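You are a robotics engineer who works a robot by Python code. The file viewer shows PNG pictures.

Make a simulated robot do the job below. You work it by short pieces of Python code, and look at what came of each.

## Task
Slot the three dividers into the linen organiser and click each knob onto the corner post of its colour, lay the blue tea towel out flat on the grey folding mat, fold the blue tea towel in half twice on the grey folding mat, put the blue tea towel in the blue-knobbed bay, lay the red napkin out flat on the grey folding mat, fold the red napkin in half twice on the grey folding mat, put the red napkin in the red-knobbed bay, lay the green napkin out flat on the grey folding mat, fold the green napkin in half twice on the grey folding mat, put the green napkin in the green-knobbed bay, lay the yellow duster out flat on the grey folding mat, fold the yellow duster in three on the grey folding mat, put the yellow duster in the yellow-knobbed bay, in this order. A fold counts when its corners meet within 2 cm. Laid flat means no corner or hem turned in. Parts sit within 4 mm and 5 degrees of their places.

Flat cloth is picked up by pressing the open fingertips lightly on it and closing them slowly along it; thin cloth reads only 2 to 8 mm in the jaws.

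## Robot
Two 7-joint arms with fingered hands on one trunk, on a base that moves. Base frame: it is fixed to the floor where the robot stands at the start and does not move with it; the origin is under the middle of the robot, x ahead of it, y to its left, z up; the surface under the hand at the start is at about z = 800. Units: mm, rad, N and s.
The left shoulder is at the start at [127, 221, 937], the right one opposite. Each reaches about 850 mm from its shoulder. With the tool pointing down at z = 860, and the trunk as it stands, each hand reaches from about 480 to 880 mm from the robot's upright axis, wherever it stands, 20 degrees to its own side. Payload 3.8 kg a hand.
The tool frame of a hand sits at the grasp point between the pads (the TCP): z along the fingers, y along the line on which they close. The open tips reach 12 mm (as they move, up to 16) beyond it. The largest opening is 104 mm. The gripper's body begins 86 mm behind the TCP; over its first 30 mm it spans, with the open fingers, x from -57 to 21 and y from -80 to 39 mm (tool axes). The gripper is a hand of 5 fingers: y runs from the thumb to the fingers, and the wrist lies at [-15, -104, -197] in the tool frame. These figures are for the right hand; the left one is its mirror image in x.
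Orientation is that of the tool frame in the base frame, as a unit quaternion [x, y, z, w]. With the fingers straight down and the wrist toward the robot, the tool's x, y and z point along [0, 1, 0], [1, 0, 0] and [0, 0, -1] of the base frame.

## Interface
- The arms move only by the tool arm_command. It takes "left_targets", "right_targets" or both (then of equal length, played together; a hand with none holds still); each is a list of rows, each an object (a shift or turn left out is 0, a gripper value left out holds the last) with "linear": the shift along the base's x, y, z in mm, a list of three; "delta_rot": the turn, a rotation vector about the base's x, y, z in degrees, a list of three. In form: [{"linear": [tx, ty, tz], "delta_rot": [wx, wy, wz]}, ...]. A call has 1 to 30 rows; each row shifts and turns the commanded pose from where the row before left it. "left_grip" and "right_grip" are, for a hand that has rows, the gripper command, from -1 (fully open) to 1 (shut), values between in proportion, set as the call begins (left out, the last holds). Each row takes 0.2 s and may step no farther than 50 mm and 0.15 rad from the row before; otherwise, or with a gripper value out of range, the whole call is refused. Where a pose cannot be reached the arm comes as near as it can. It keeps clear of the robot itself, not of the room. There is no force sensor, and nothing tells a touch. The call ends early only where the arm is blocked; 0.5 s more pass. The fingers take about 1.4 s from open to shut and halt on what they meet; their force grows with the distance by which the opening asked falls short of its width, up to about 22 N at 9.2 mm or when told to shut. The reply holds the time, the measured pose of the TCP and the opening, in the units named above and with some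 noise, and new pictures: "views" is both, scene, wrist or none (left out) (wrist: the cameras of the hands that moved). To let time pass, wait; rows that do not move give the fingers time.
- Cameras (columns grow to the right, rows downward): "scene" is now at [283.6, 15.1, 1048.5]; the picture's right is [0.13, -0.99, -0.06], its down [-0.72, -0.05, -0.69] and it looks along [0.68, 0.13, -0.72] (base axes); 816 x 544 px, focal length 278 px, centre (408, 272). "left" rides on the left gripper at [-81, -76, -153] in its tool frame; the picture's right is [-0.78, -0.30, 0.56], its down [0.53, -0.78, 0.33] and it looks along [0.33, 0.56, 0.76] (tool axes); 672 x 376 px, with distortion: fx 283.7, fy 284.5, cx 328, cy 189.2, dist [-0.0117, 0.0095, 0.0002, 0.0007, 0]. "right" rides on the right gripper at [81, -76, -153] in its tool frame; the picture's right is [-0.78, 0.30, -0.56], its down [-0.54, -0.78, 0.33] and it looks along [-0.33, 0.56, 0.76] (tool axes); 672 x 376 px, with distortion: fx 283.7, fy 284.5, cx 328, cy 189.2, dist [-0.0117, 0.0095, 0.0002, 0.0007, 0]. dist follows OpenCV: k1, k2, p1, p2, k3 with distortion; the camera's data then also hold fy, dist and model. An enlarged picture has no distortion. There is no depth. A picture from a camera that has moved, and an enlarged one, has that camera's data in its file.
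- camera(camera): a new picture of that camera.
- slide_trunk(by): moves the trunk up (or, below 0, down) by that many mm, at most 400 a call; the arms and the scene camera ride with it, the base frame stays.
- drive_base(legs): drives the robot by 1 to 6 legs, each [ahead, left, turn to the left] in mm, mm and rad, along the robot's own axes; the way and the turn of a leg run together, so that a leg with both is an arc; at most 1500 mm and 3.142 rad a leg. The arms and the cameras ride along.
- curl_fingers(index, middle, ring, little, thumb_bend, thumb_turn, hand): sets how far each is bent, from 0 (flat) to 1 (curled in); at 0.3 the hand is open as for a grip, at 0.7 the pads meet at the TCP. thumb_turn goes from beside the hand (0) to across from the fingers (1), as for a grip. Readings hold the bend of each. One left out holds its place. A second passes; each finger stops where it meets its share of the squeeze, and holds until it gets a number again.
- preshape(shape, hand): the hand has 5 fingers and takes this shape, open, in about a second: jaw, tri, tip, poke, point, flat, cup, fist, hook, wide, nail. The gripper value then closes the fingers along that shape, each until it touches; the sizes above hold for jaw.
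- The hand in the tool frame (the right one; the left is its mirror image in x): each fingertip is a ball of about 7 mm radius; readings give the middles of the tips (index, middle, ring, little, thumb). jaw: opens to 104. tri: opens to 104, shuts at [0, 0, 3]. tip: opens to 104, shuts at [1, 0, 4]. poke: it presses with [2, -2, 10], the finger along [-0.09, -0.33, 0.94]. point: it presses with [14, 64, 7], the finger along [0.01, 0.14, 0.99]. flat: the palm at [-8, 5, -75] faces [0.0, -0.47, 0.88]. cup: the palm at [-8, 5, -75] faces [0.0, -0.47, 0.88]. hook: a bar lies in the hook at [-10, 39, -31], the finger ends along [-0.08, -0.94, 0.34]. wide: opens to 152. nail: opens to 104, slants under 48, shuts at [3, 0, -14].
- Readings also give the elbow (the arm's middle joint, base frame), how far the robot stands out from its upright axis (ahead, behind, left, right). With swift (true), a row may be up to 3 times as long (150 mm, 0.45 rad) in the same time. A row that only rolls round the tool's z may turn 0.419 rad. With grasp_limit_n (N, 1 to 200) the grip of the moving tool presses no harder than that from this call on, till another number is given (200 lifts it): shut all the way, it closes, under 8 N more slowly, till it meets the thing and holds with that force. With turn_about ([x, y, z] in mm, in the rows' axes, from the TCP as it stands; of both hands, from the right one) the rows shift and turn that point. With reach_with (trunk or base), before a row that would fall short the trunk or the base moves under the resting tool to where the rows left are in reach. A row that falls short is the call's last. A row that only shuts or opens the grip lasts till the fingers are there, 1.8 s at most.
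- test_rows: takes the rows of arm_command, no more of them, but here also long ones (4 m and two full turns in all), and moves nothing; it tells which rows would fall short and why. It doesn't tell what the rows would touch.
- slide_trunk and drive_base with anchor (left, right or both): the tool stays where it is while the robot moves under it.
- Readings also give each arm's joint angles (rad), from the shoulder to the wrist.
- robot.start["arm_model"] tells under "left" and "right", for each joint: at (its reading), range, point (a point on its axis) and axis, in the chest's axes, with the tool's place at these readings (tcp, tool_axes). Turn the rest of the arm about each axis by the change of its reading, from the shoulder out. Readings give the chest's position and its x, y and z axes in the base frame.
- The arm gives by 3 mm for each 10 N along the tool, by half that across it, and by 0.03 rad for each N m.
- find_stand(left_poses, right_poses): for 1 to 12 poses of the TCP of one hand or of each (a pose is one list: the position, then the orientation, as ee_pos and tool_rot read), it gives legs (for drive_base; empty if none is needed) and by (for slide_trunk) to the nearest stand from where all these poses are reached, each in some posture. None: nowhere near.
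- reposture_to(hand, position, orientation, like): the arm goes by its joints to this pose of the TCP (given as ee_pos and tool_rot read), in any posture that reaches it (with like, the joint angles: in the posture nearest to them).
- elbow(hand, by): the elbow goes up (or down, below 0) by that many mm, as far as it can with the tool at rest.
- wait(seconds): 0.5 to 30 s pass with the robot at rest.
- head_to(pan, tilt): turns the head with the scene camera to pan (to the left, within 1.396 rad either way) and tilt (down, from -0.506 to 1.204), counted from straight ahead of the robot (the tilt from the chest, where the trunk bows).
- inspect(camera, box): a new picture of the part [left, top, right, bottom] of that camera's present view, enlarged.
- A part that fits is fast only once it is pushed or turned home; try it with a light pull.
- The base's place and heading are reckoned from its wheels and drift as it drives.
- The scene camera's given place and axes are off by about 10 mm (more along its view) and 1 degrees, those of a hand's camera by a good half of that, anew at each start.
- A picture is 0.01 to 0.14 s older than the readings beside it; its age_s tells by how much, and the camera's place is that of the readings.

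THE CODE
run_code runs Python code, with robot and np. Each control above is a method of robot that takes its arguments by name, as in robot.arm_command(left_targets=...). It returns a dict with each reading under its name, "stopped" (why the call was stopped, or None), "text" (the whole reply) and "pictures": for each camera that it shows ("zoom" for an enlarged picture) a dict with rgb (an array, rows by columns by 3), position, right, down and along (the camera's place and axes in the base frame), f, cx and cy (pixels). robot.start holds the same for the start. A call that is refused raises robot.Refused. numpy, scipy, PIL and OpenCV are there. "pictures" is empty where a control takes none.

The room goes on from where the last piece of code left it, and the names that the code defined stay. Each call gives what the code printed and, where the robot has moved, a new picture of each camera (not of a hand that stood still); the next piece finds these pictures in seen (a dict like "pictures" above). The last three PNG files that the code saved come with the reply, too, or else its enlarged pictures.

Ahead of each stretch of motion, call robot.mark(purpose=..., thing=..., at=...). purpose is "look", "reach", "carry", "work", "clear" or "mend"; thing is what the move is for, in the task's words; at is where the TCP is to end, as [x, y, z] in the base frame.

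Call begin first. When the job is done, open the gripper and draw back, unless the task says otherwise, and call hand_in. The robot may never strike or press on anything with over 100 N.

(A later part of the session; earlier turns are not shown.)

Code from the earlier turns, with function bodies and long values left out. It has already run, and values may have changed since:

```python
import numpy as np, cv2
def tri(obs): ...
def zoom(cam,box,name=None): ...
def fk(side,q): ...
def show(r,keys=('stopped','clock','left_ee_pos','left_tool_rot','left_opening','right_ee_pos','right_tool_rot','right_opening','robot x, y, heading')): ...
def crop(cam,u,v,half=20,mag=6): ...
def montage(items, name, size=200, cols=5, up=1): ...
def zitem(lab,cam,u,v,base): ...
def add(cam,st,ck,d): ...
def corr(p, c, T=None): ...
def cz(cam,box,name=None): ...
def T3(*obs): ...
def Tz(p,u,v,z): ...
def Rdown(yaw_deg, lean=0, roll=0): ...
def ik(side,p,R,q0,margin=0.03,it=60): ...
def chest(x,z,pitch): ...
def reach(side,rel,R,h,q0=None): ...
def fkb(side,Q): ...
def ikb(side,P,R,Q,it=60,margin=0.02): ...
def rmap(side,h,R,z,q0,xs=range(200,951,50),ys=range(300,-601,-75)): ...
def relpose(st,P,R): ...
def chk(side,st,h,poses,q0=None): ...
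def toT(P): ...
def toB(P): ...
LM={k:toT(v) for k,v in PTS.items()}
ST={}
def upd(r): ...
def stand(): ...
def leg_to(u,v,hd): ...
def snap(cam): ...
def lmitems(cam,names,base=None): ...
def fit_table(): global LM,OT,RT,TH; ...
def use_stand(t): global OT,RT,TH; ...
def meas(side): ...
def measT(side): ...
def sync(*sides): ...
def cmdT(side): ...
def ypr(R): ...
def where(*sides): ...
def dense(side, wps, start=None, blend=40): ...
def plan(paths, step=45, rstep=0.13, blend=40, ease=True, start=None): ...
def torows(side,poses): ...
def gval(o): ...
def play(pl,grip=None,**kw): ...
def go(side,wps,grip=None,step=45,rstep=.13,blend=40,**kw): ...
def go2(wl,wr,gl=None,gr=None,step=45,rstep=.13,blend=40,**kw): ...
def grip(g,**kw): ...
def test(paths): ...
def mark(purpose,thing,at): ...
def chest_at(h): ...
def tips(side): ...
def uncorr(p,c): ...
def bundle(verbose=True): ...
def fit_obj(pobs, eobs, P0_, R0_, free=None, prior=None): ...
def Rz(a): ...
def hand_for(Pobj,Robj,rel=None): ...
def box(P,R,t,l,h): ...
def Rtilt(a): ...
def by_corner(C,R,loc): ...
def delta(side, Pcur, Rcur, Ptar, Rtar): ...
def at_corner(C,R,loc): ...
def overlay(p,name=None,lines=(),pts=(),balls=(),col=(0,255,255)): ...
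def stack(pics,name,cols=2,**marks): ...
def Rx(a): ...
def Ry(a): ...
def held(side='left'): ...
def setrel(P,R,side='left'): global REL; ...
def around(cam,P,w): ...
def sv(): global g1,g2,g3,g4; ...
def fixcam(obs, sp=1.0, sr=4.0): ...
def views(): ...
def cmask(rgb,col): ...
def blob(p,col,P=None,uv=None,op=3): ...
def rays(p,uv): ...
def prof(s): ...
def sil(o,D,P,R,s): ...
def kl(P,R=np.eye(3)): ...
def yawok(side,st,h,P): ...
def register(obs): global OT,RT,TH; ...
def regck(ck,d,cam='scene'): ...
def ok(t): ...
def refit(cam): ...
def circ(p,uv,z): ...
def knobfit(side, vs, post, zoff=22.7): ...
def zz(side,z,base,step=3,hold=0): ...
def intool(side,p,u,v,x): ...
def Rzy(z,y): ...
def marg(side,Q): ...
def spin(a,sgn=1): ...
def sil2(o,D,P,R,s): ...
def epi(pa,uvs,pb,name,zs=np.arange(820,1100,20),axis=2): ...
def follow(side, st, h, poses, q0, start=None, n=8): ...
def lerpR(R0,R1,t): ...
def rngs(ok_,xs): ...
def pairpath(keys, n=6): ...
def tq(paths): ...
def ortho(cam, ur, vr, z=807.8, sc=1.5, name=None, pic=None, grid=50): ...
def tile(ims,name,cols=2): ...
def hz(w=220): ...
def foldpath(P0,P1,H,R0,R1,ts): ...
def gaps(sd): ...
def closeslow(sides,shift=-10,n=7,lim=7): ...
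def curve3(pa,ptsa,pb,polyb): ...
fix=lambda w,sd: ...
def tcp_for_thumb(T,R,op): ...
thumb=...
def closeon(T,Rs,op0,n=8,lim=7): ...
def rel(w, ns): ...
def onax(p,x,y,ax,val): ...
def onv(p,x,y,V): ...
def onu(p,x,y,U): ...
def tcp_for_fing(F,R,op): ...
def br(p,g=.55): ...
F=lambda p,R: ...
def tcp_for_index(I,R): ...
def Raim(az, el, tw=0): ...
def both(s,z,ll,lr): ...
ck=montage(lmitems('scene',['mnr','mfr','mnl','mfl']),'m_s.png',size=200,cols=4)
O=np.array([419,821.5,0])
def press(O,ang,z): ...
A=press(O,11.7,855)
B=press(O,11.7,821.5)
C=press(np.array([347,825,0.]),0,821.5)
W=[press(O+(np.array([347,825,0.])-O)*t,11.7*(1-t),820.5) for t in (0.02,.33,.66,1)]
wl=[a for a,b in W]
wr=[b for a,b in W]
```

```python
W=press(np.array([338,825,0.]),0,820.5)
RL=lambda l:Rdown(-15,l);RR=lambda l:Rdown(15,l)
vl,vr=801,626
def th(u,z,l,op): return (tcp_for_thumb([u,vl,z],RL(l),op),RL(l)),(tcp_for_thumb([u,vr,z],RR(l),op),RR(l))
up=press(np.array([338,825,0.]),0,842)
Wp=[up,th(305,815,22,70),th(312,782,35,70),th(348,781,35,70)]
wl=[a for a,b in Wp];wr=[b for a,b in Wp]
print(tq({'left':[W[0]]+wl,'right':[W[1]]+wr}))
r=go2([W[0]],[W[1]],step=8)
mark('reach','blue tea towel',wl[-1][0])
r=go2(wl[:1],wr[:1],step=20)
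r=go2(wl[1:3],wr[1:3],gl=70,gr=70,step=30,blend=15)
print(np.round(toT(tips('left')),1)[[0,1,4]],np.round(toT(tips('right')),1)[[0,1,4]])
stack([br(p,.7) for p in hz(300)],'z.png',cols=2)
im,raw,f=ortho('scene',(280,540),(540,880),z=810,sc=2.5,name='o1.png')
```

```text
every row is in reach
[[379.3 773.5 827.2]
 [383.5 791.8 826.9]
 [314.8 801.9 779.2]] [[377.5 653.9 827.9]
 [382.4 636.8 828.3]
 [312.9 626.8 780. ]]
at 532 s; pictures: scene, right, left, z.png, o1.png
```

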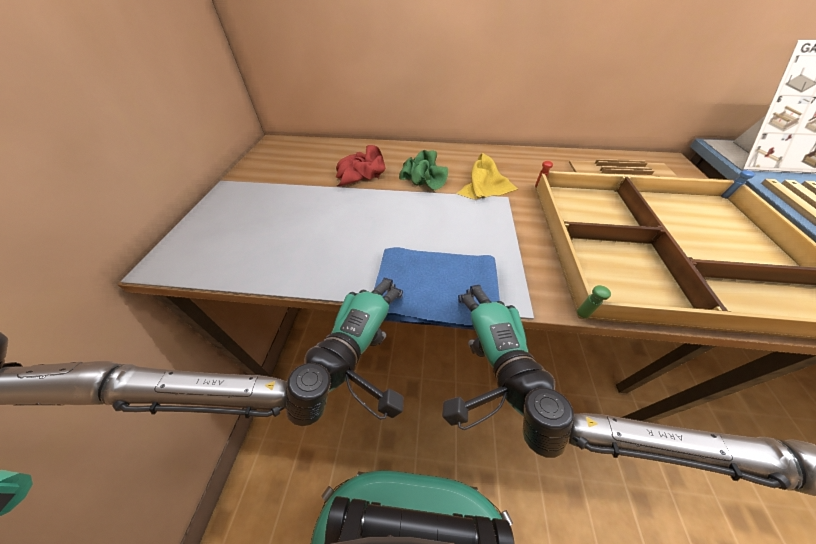

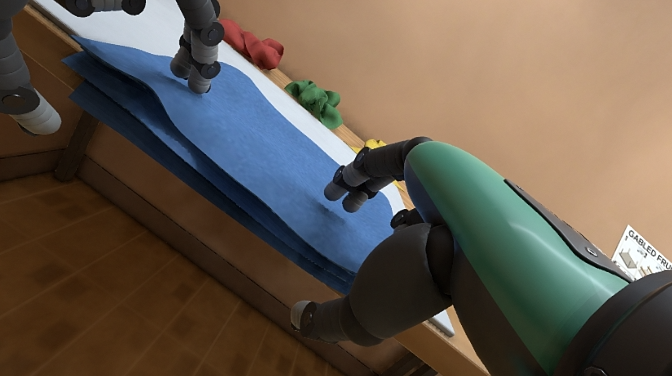

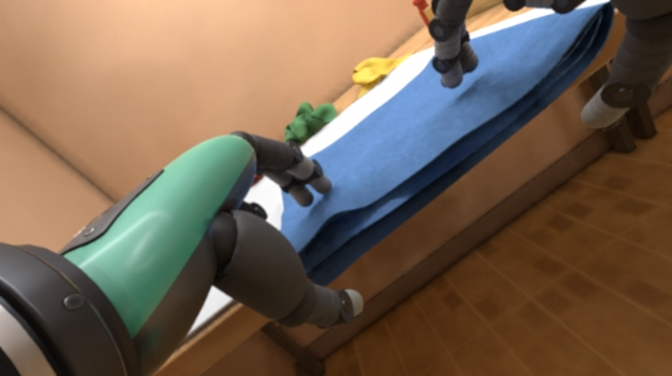

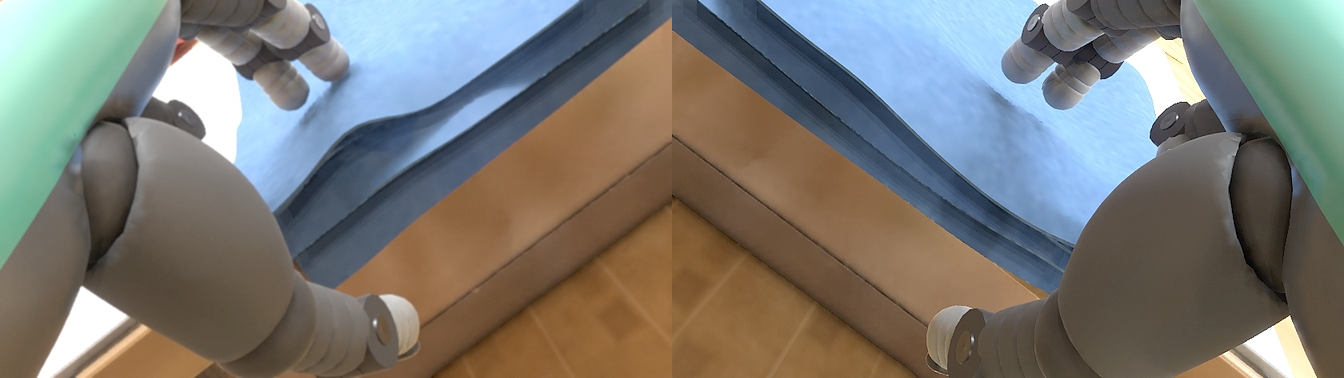

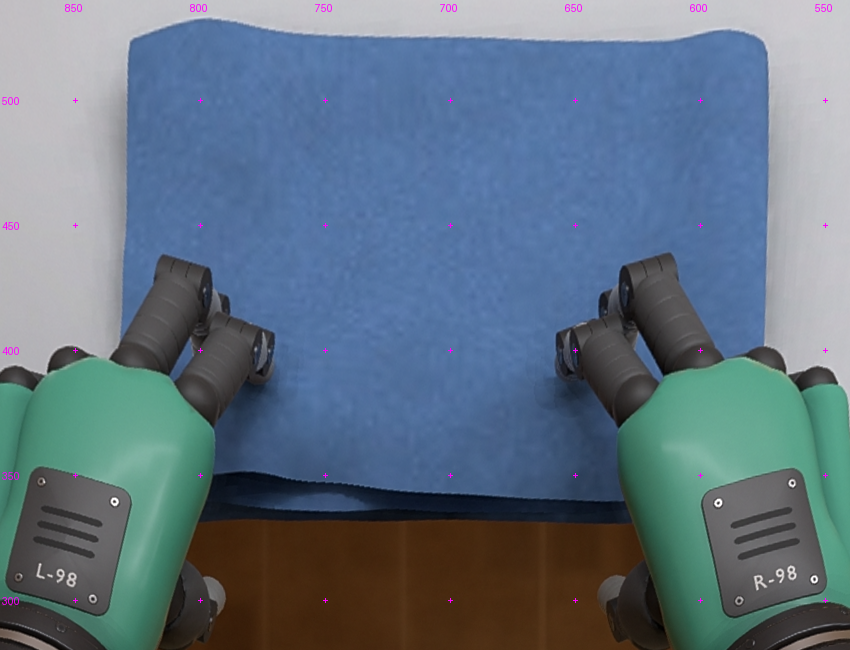

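```python
p=hz(300);print([np.round(onu(p[0],400,240,u),1) for u in (335,340,345)],[np.round(onu(p[1],250,200,u),1) for u in (335,340,345)])
Wp=[th(347,779,35,70),th(350,800,33,70),th(352,816,30,70)]
wl=[a for a,b in Wp];wr=[b for a,b in Wp]
r=go2(wl,wr,step=14,blend=5)
stack([br(p,.7) for p in hz(300)],'z0.png',cols=2)
r=closeon({'left':[358,vl,826],'right':[358,vr,826]},{'left':RL(30),'right':RR(30)},70,n=8,lim=12)
print(gaps('left'),gaps('right'))
stack([br(p,.7) for p in hz(260)],'z.png',cols=2)
```

```text
[array([335. , 786.8, 787.6]), array([340. , 787.9, 784.3]), array([345. , 789. , 781.1])] [array([335. , 652.8, 793.9]), array([340. , 652. , 790.8]), array([345. , 651.3, 787.6])]
[36.9 35.9] [34.2 35.1]
at 536 s; pictures: scene, right, left, z0.png, z.png
```

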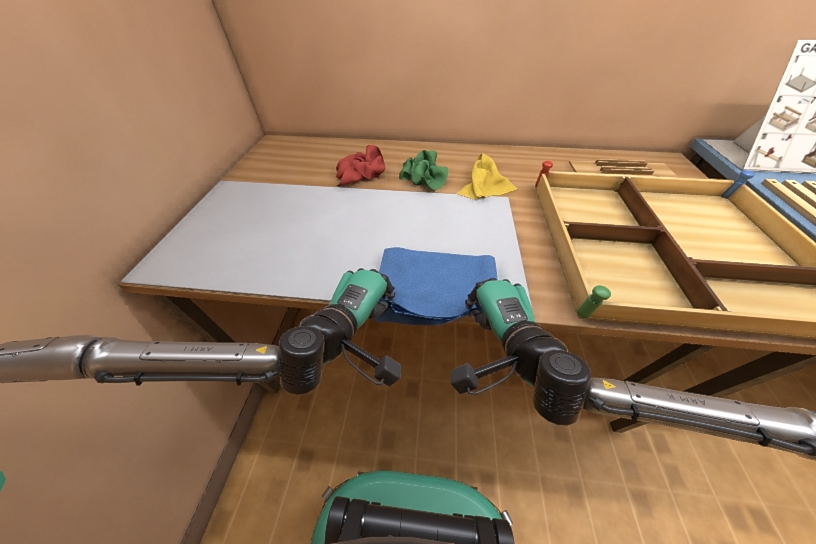

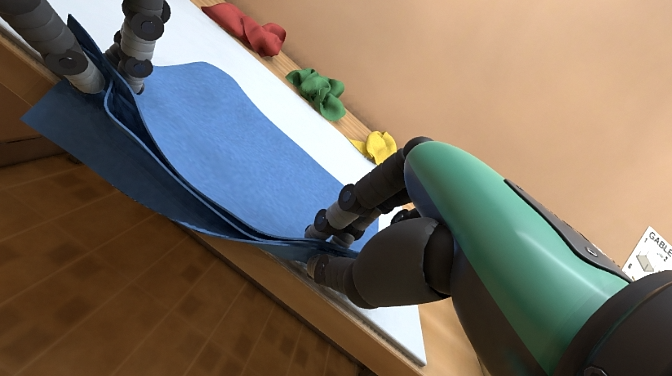

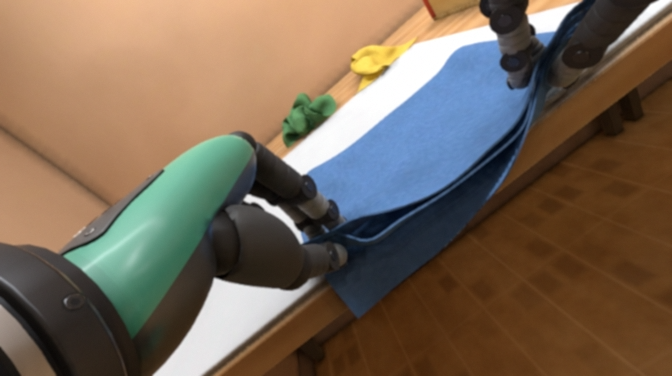

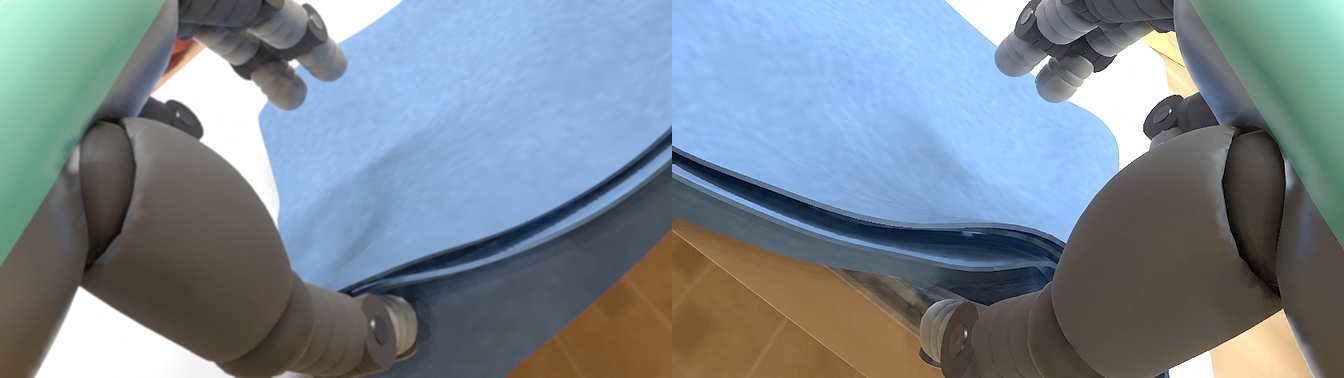

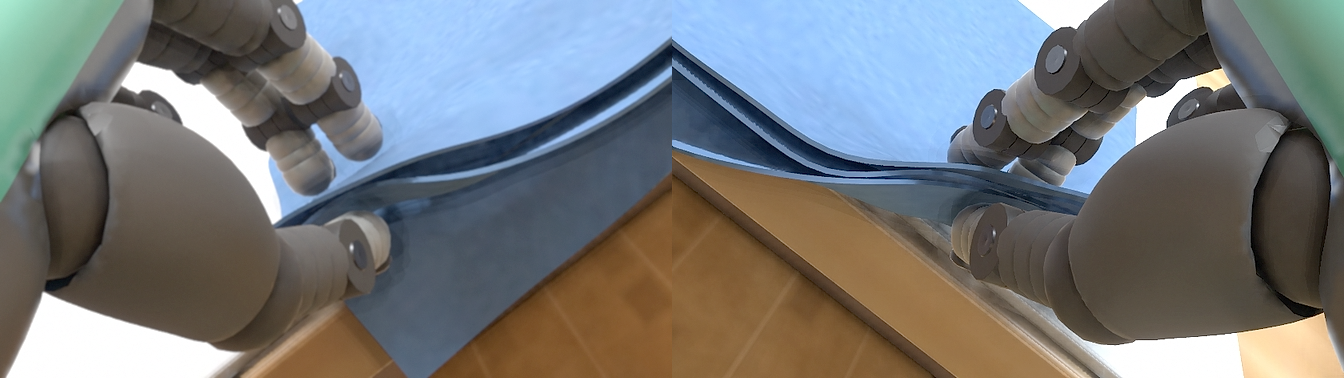

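```python
a=cz('right',[0,20,200,132]);b=cz('left',[280,200,480,330])
r=upd(robot.camera(camera='scene'));print(gaps('left'),gaps('right'),ST['left_opening'],ST['right_opening'])
print(T3((snap('right'),22,120),(snap('left'),358,318)))
stack([br(a,.55),br(b,.55)],'z.png',cols=2)
```

```text
[36.9 35.9] [34.2 35.1] 19.3 18.6
(array([346.9 , 819.58, 777.66]), [0.7, 0.7])
at 537 s; pictures: z.png
```

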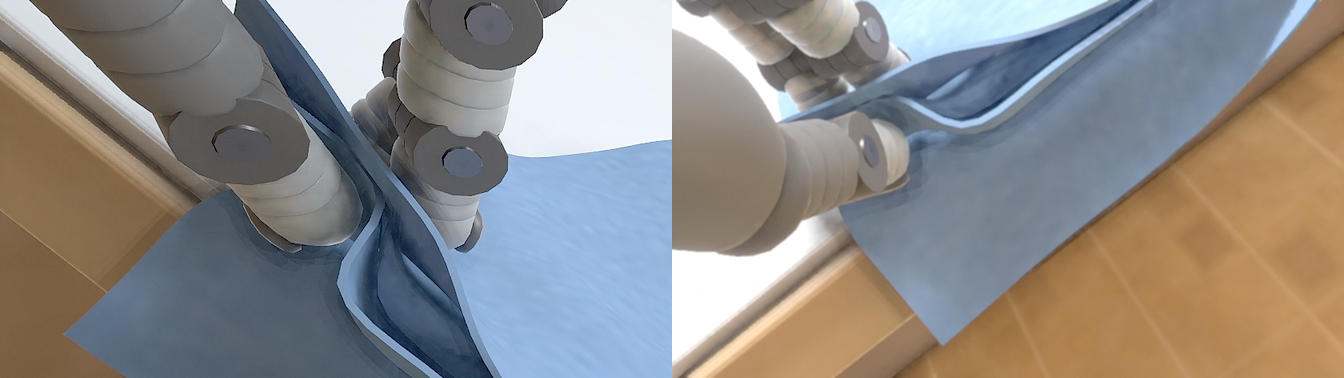

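```python
def thl(u,z,l,op=70,v=800): return (tcp_for_thumb([u,v,z],RL(l),op),RL(l))
w0=[thl(340,822,30),thl(316,805,38)]
w=[thl(316,765,54),thl(353,762,55),thl(352,780,52),thl(351,800,44),thl(352,816,32)]
print(tq({'left':w0+w}))
mark('mend','blue tea towel',w[-1][0])
P0,R0=cmdT('left')
r=play({'left':[(P0+[0,0,1.*i],R0) for i in range(1,4)]},{'left':70})
r=go('left',w0[1:]+w[:2],step=22,blend=8)
a=cz('right',[0,20,200,132]);print(np.round(thumb('left'),1))
r=go('left',w[2:],step=14,blend=5)
print(gaps('right'))
stack([br(a,.55),br(cz('right',[0,0,200,112]),.55),br(cz('left',[280,200,480,312]),.55)],'z.png',cols=2)
```

```text
every row is in reach
[356.1 799.1 760.2]
[17.4 18.3]
at 542 s; pictures: scene, left, z.png
```

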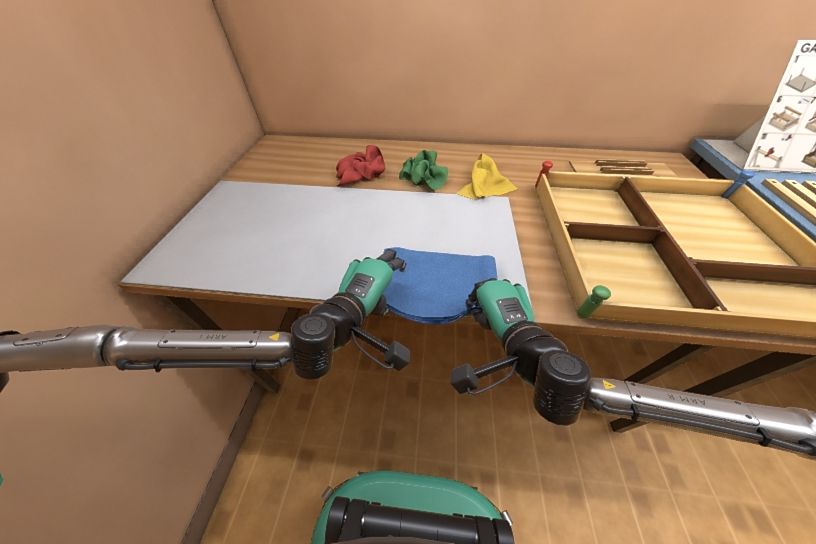

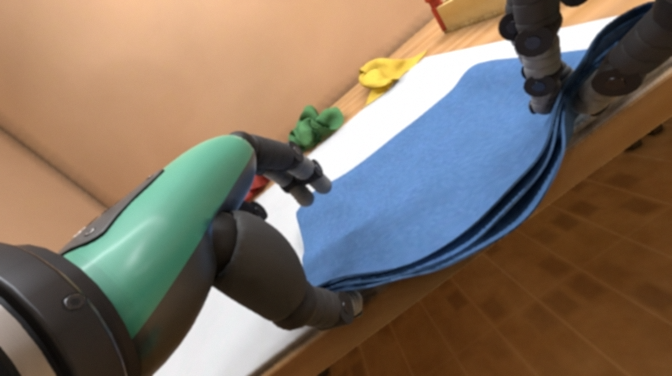

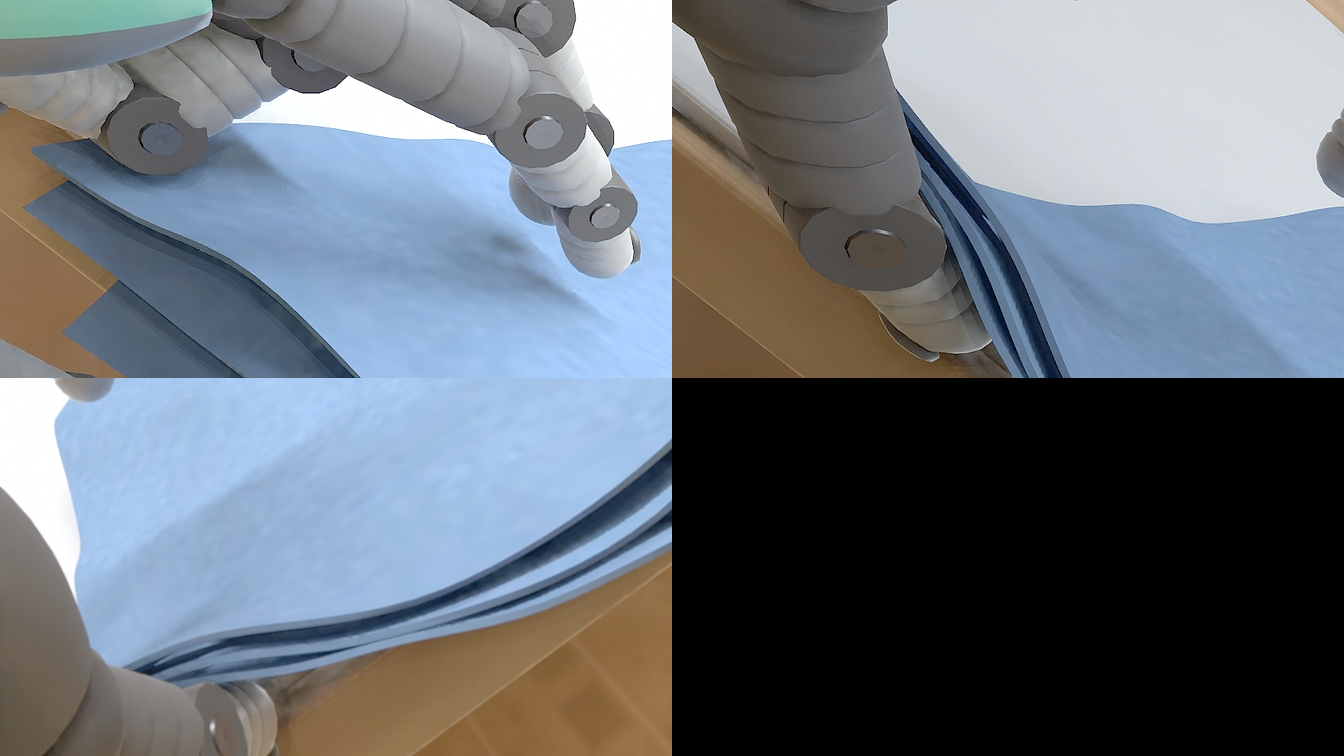

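```python
r=closeon({'left':[358,800,826]},{'left':RL(30)},70,n=8,lim=12)
r=play({'left':[cmdT('left')]*3})
print(gaps('left'),gaps('right'))
z0=[br(p,.7) for p in hz(220)]
(Pl,Rl),(Pr,Rr)=cmdT('left'),cmdT('right');print(Pl,Pr)
wl=[(Pl+[15,0,50],RL(25)),(Pl+[80,0,150],RL(15)),(Pl+[130,0,270],RL(15))];wr=[(Pr+[15,0,50],RR(25)),(Pr+[80,0,150],RR(15)),(Pr+[130,0,270],RR(15))]
print(tq({'left':wl,'right':wr}))
stack(z0,'z.png',cols=2)
for st in [(0,49),(30,49),(50,49)]:
    d=Pl[1]-Pr[1]
    for u,z,l in [(770,1020,30),(770,1020,15),(760,980,25),(620,835,25)]:
        print(st,u,z,l,tq({'left':rel([(np.array([u,49+97,z]),RL(l))],st),'right':rel([(np.array([u,49-77,z]),RR(l))],st)})[:100])
```

```text
[19.7 17.9] [17.4 18.3]
[362.97 798.67 832.09] [362.97 627.33 832.09]
every row is in reach
(0, 49) 770 1020 30 every row is in reach
(0, 49) 770 1020 15 every row is in reach
(0, 49) 760 980 25 every row is in reach
(0, 49) 620 835 25 every row is in reach
(30, 49) 770 1020 30 every row is in reach
(30, 49) 770 1020 15 every row is in reach
(30, 49) 760 980 25 every row is in reach
(30, 49) 620 835 25 every row is in reach
(50, 49) 770 1020 30 every row is in reach
(50, 49) 770 1020 15 every row is in reach
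(50, 49) 760 980 25 every row is in reach
(50, 49) 620 835 25 every row is in reach
at 545 s; pictures: scene, left, z.png
```

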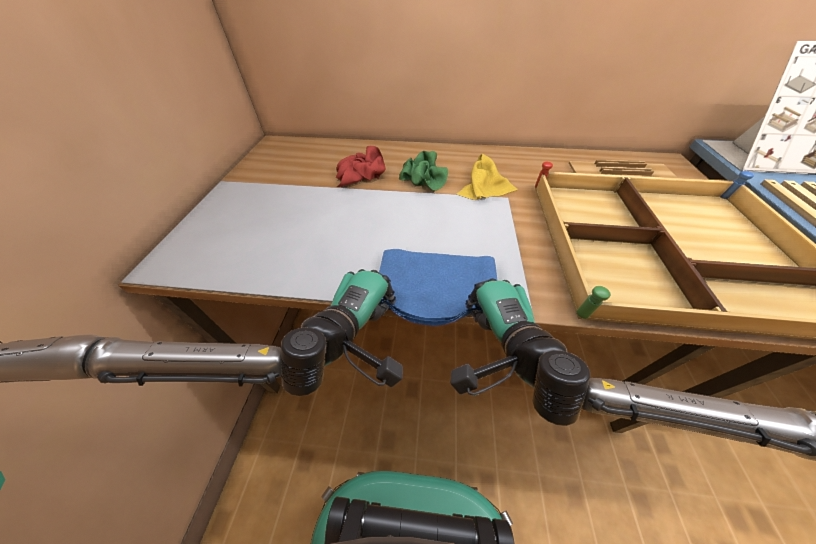

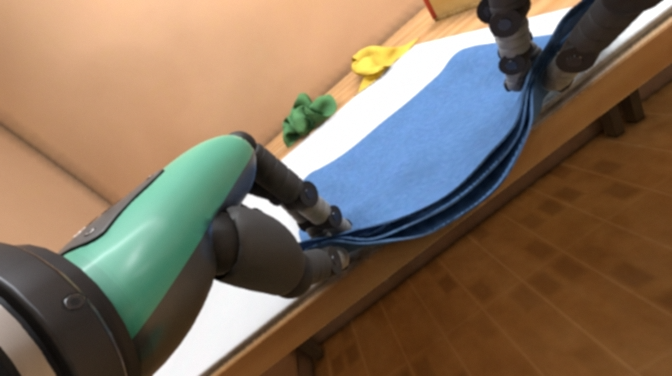

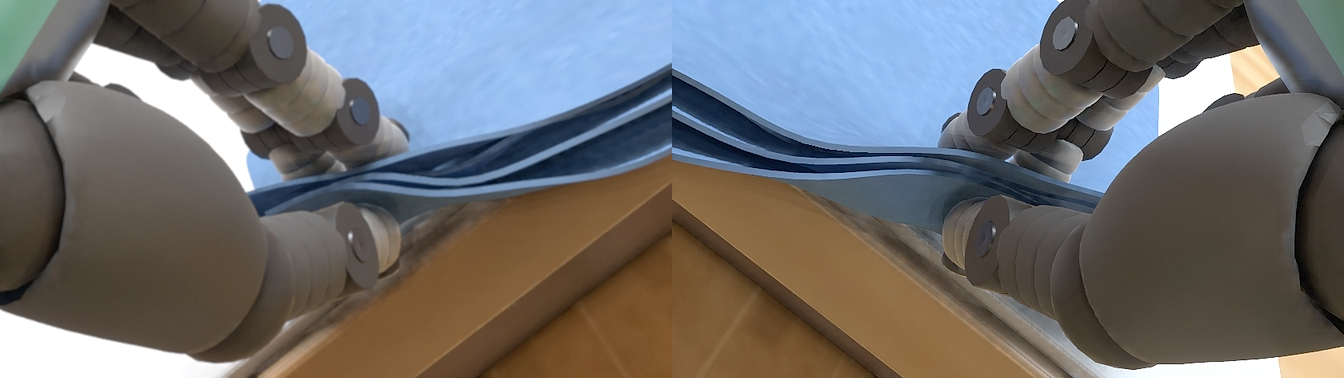

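```python
mark('carry','blue tea towel',[720,58+88,1090])
wl=[(Pl+[15,1,50],RL(25)),(Pl+[80,2,150],RL(18)),(Pl+[190,3,262],RL(18))];wr=[(Pr+[15,-1,50],RR(25)),(Pr+[80,-2,150],RR(18)),(Pr+[190,-3,262],RR(18))]
r=go2(wl,wr,step=35,blend=40)
print(gaps('left'),gaps('right'))
c=around('scene',np.array([550,710,1020.]),330);stack([br(c,.7)]+[br(snap(s),.7) for s in ('left','right')],'z.png',cols=2)
```

```text
[19.7 17.9] [17.4 18.4]
at 549 s; pictures: scene, right, left, z.png
```

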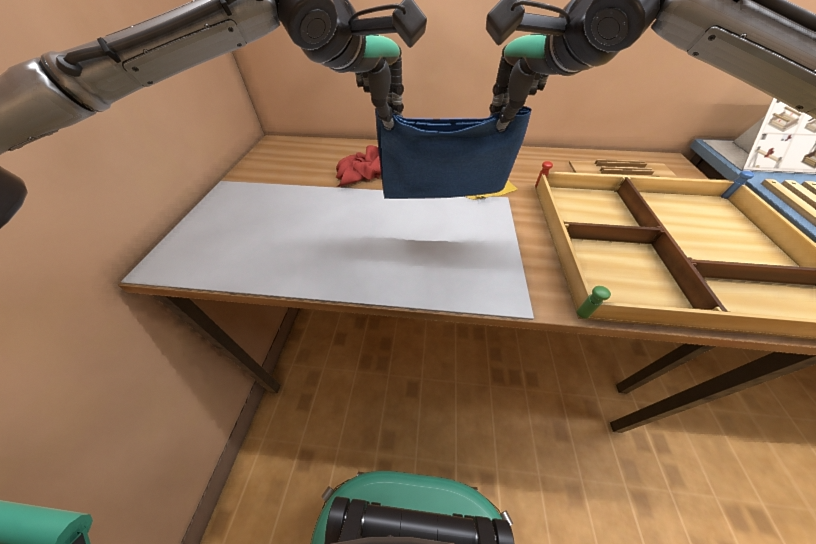

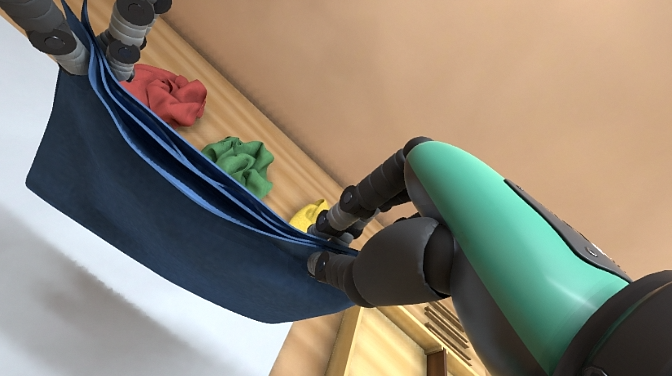

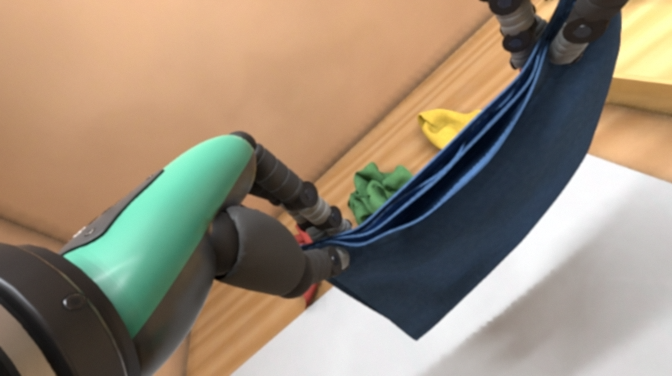

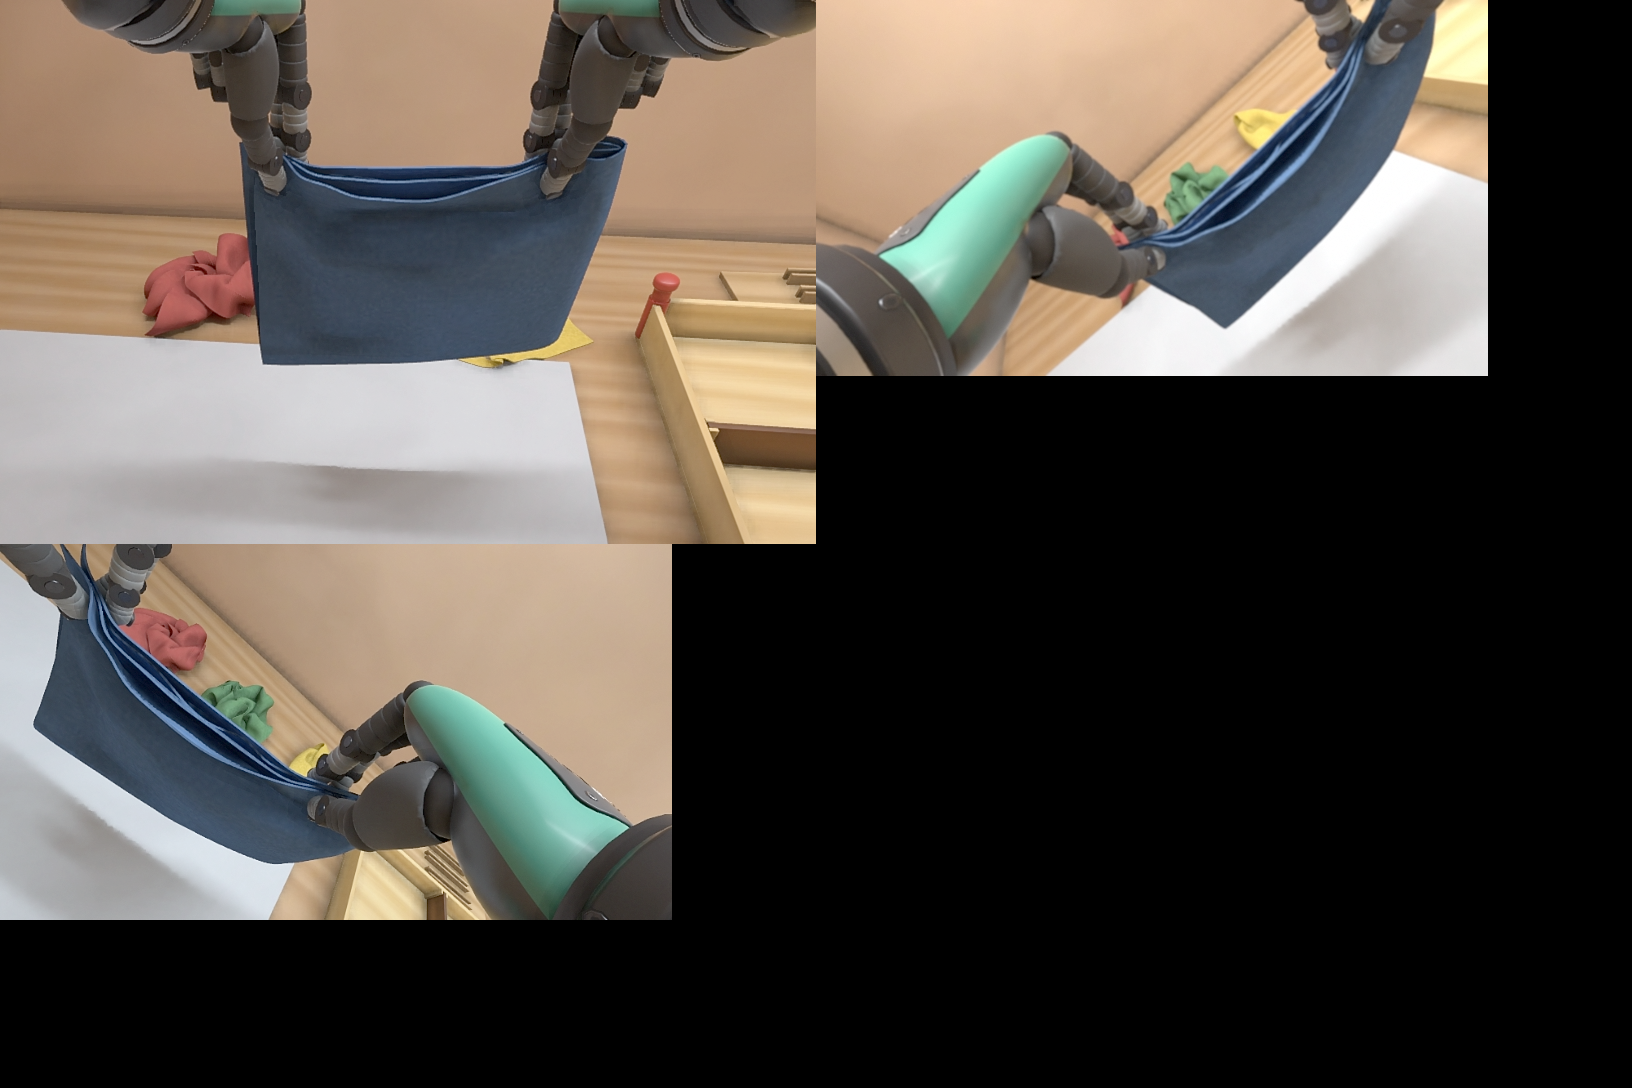

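```python
print({k:np.round(v).tolist() for k,v in LM.items()},ST['stands out'])
r=upd(robot.drive_base(legs=[leg_to(30,54,0)]));sync()
print(stand(),gaps('left'),gaps('right'))
```

```text
{'LL': [976.0, 352.0, 854.0], 'LR': [976.0, -87.0, 854.0], 'b': [830.0, -94.0, 868.0], 'g': [390.0, 416.0, 868.0], 'gfl': [826.0, 203.0, 854.0], 'gfr': [826.0, 189.0, 854.0], 'glf': [617.0, 412.0, 854.0], 'gln': [603.0, 412.0, 854.0], 'gnl': [394.0, 203.0, 854.0], 'gnr': [394.0, 189.0, 854.0], 'grf': [521.0, -90.0, 854.0], 'grn': [506.0, -90.0, 854.0], 'mfl': [771.0, 1381.0, 806.0], 'mfr': [769.0, 512.0, 806.0], 'mnl': [372.0, 1382.0, 806.0], 'mnr': [371.0, 511.0, 806.0], 'r': [830.0, 416.0, 868.0], 'y': [390.0, -94.0, 868.0], 'Lrn': [507.0, 188.0, 855.0], 'gl': [610.0, 412.0, 854.0], 'gr': [514.0, -90.0, 854.0], 'gn': [394.0, 196.0, 854.0], 'gf': [826.0, 196.0, 854.0]} [680.0, 349.0, 468.0, 459.0]
[24.68 40.62 -0.3 ] [19.7 17.9] [17.4 18.4]
at 555 s; pictures: scene, right, left
```

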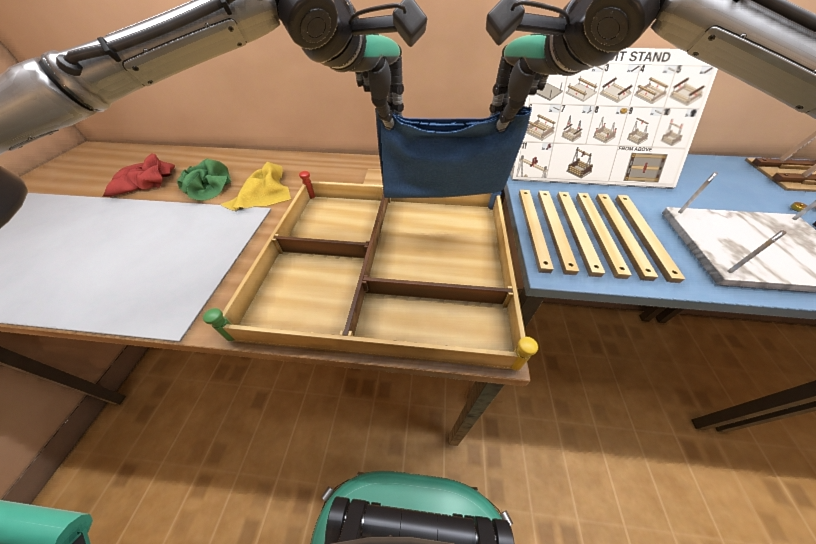

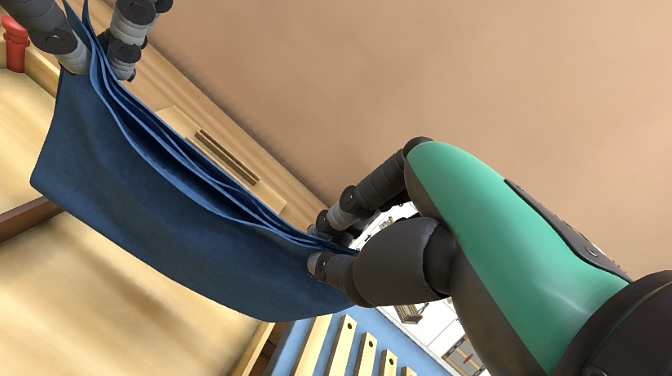

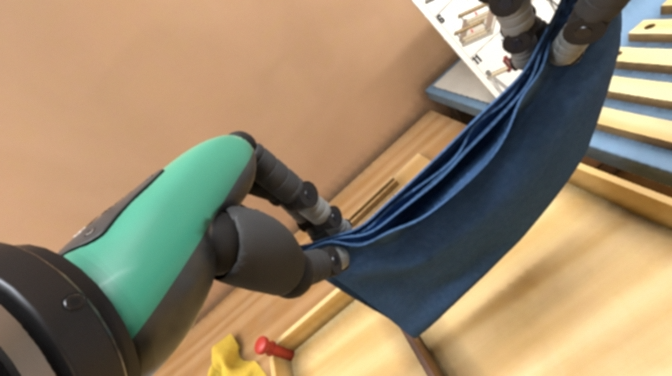

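```python
ck=montage(lmitems('scene',['mnr','mfr','gn','gr']),'m_s.png',size=200,cols=4)
c=around('scene',(cmdT('left')[0]+cmdT('right')[0])/2+[0,0,-70],230);stack([br(c,.7)],'z.png',cols=1)
print(cmdT('left')[0],cmdT('right')[0])
```

```text
[ 671.64  137.8  1091.7 ] [ 669.65  -40.94 1094.5 ]
at 555 s; pictures: m_s.png, z.png
```

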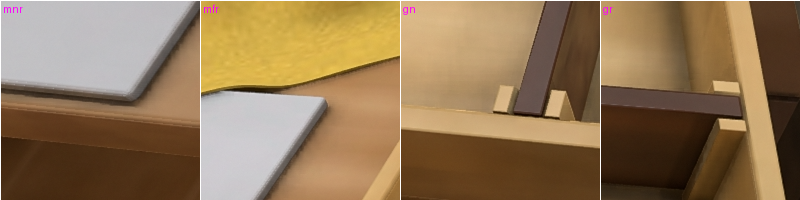

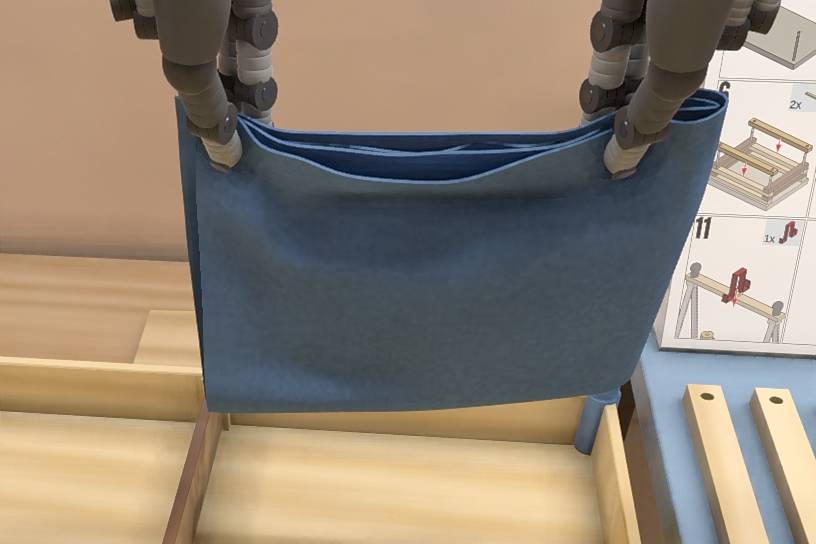

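```python
regck(ck,dict(mnr=(135,96),mfr=(326,99)));sync()
ck=montage(lmitems('scene',['mnr','mfr','gn','gr']),'m_s.png',size=200,cols=4)
print(cmdT('left')[0],cmdT('right')[0])
c=around('scene',(cmdT('left')[0]+cmdT('right')[0])/2+[0,0,-70],230)
L,R_=snap('left'),snap('right')
print('bottom left',T3((c,208,411),(L,419,338),(R_,30,184)))
im,raw,f=ortho('scene',(370,860),(-140,240),z=854,sc=1.6,name='o1.png')
```

```text
shift [ -1.81 -10.65  -3.74] res [ 0. -0. -0.  0.] stand [24.24 49.18 -0.09]
[ 670.83  148.78 1091.7 ] [ 669.51  -29.97 1094.5 ]
bottom left (array([655.49, 166.4 , 943.61]), [1.3, 2.5, 1.7])
at 555 s; pictures: m_s.png, o1.png
```

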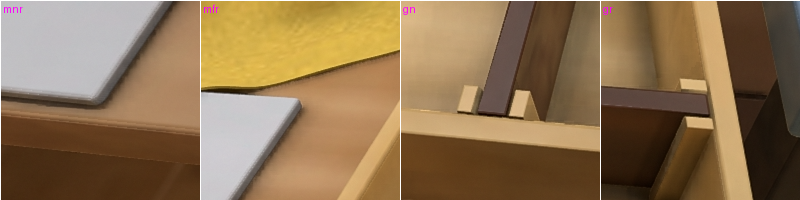

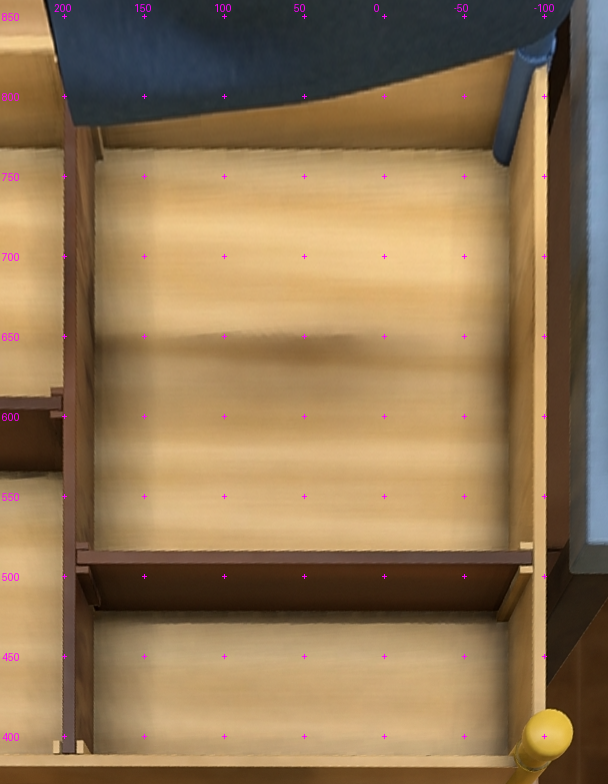

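```python
def hb(u,z,l): return (np.array([u,152,z],float),RL(l)),(np.array([u,-27,z],float),RR(l))
W=[hb(785,1030,22),hb(778,966,22),hb(745,950,22),hb(700,915,24),hb(655,872,26),hb(628,846,27),hb(618,838,27)]
wl=[a for a,b in W];wr=[b for a,b in W]
print(tq({'left':wl,'right':wr}))
mark('carry','blue tea towel',wl[-1][0])
r=go2(wl[:4],wr[:4],step=26,blend=15)
c=around('scene',np.array([720,50,860.]),260);stack([br(c,.7)]+[br(snap(s),.7) for s in ('left','right')],'z.png',cols=2)
```

```text
every row is in reach
at 559 s; pictures: scene, right, left, z.png
```

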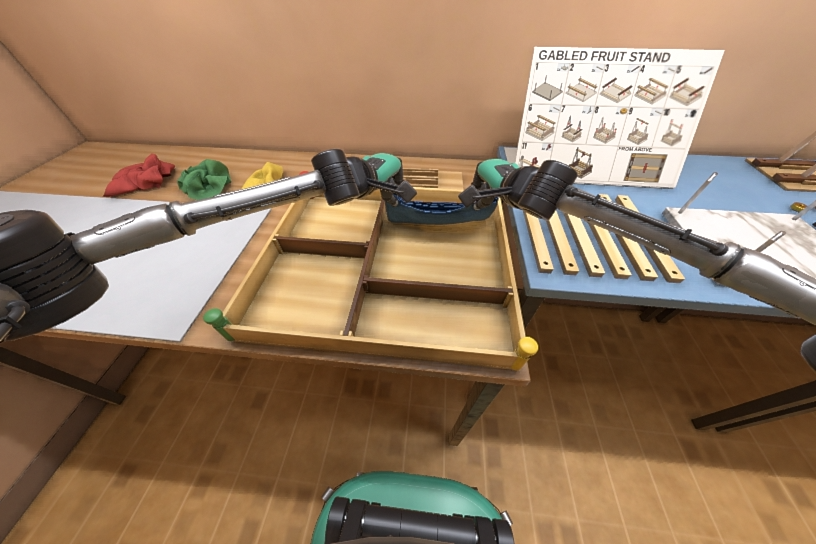

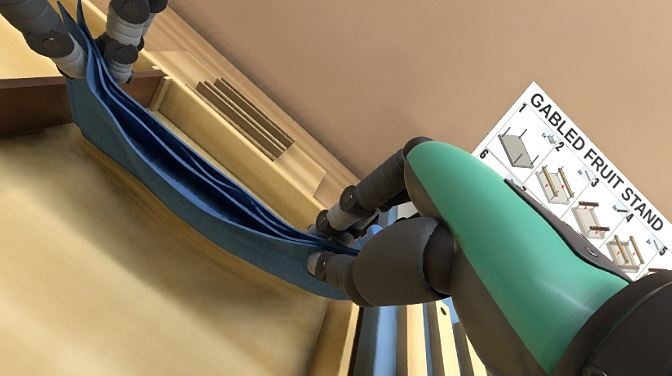

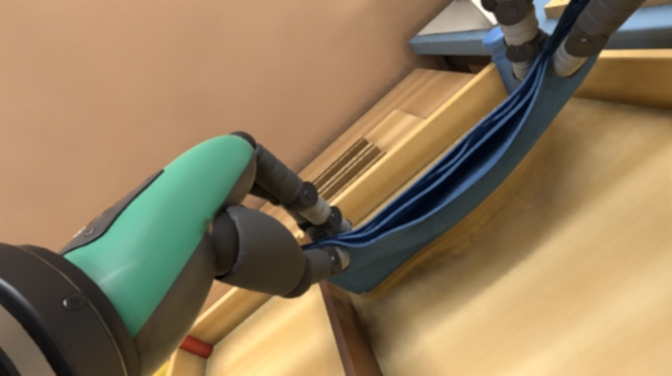

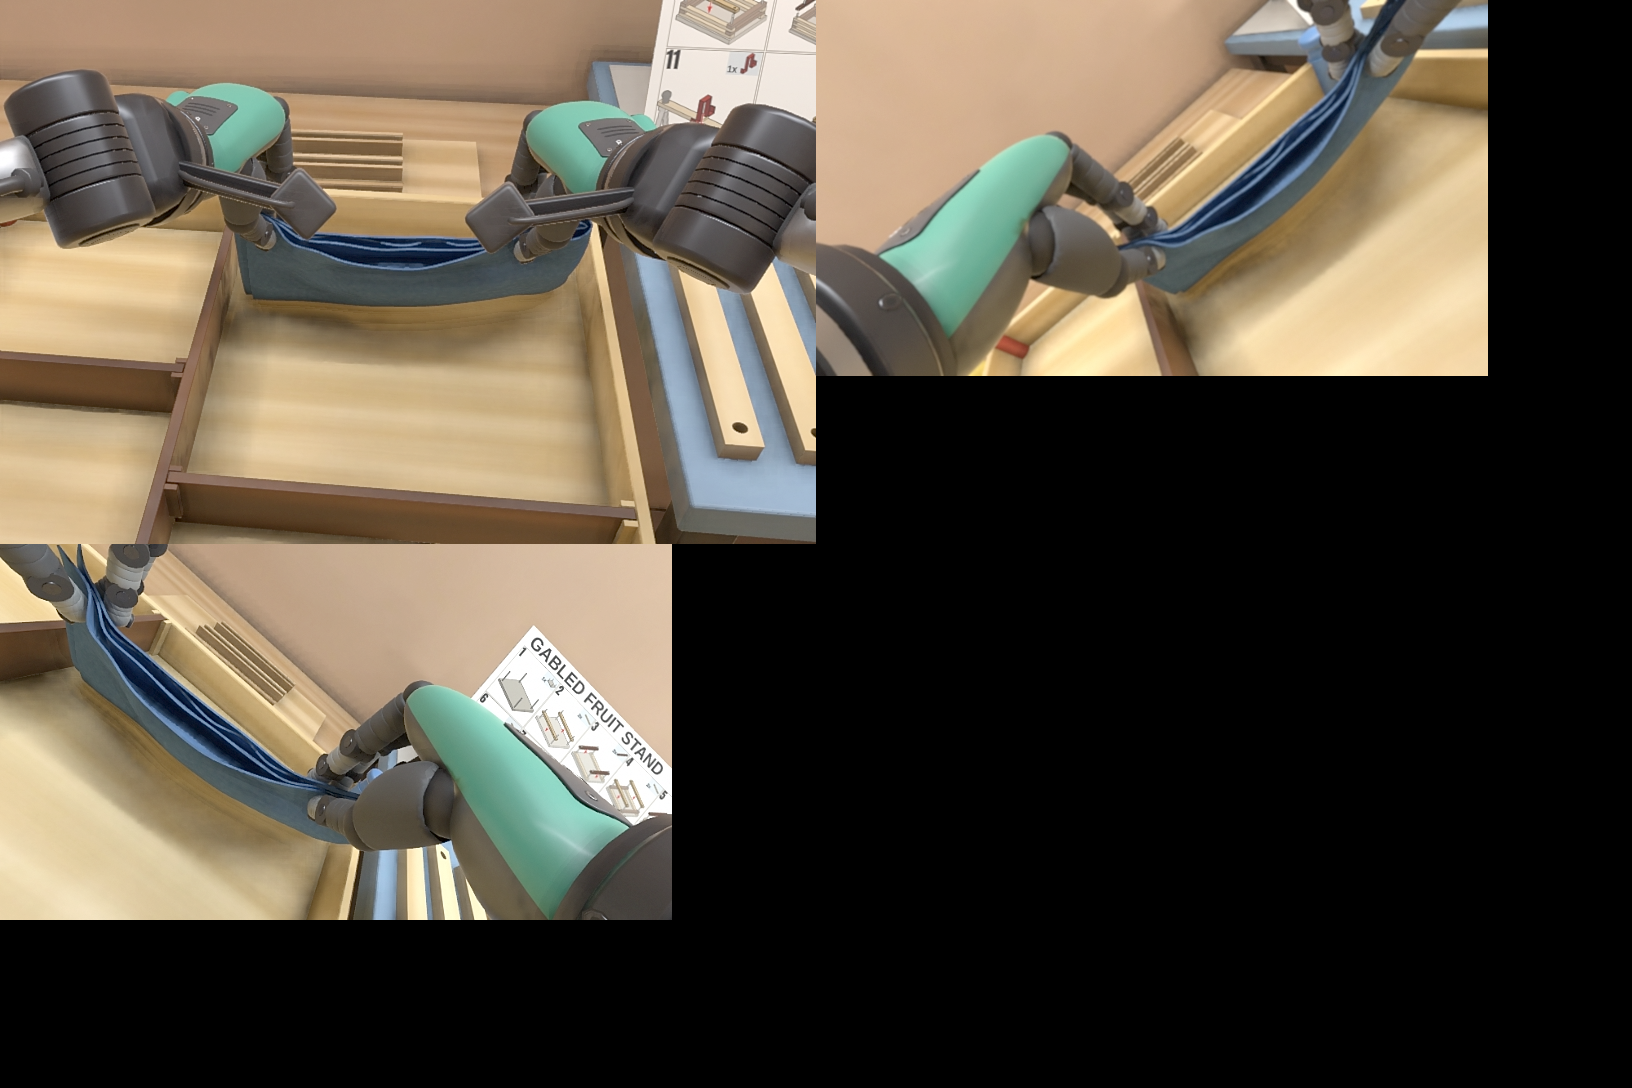

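```python
r=go2(wl[4:],wr[4:],step=20,blend=12)
print(gaps('left'),gaps('right'),measT('left')[0],measT('right')[0])
c=around('scene',np.array([680,50,830.]),260);stack([br(c,.7)]+[br(snap(s),.7) for s in ('left','right')],'z.png',cols=2)
```

```text
[19.7 17.9] [17.4 18.4] [618.37 150.58 836.8 ] [617.95 -27.37 837.  ]
at 561 s; pictures: scene, right, left, z.png
```

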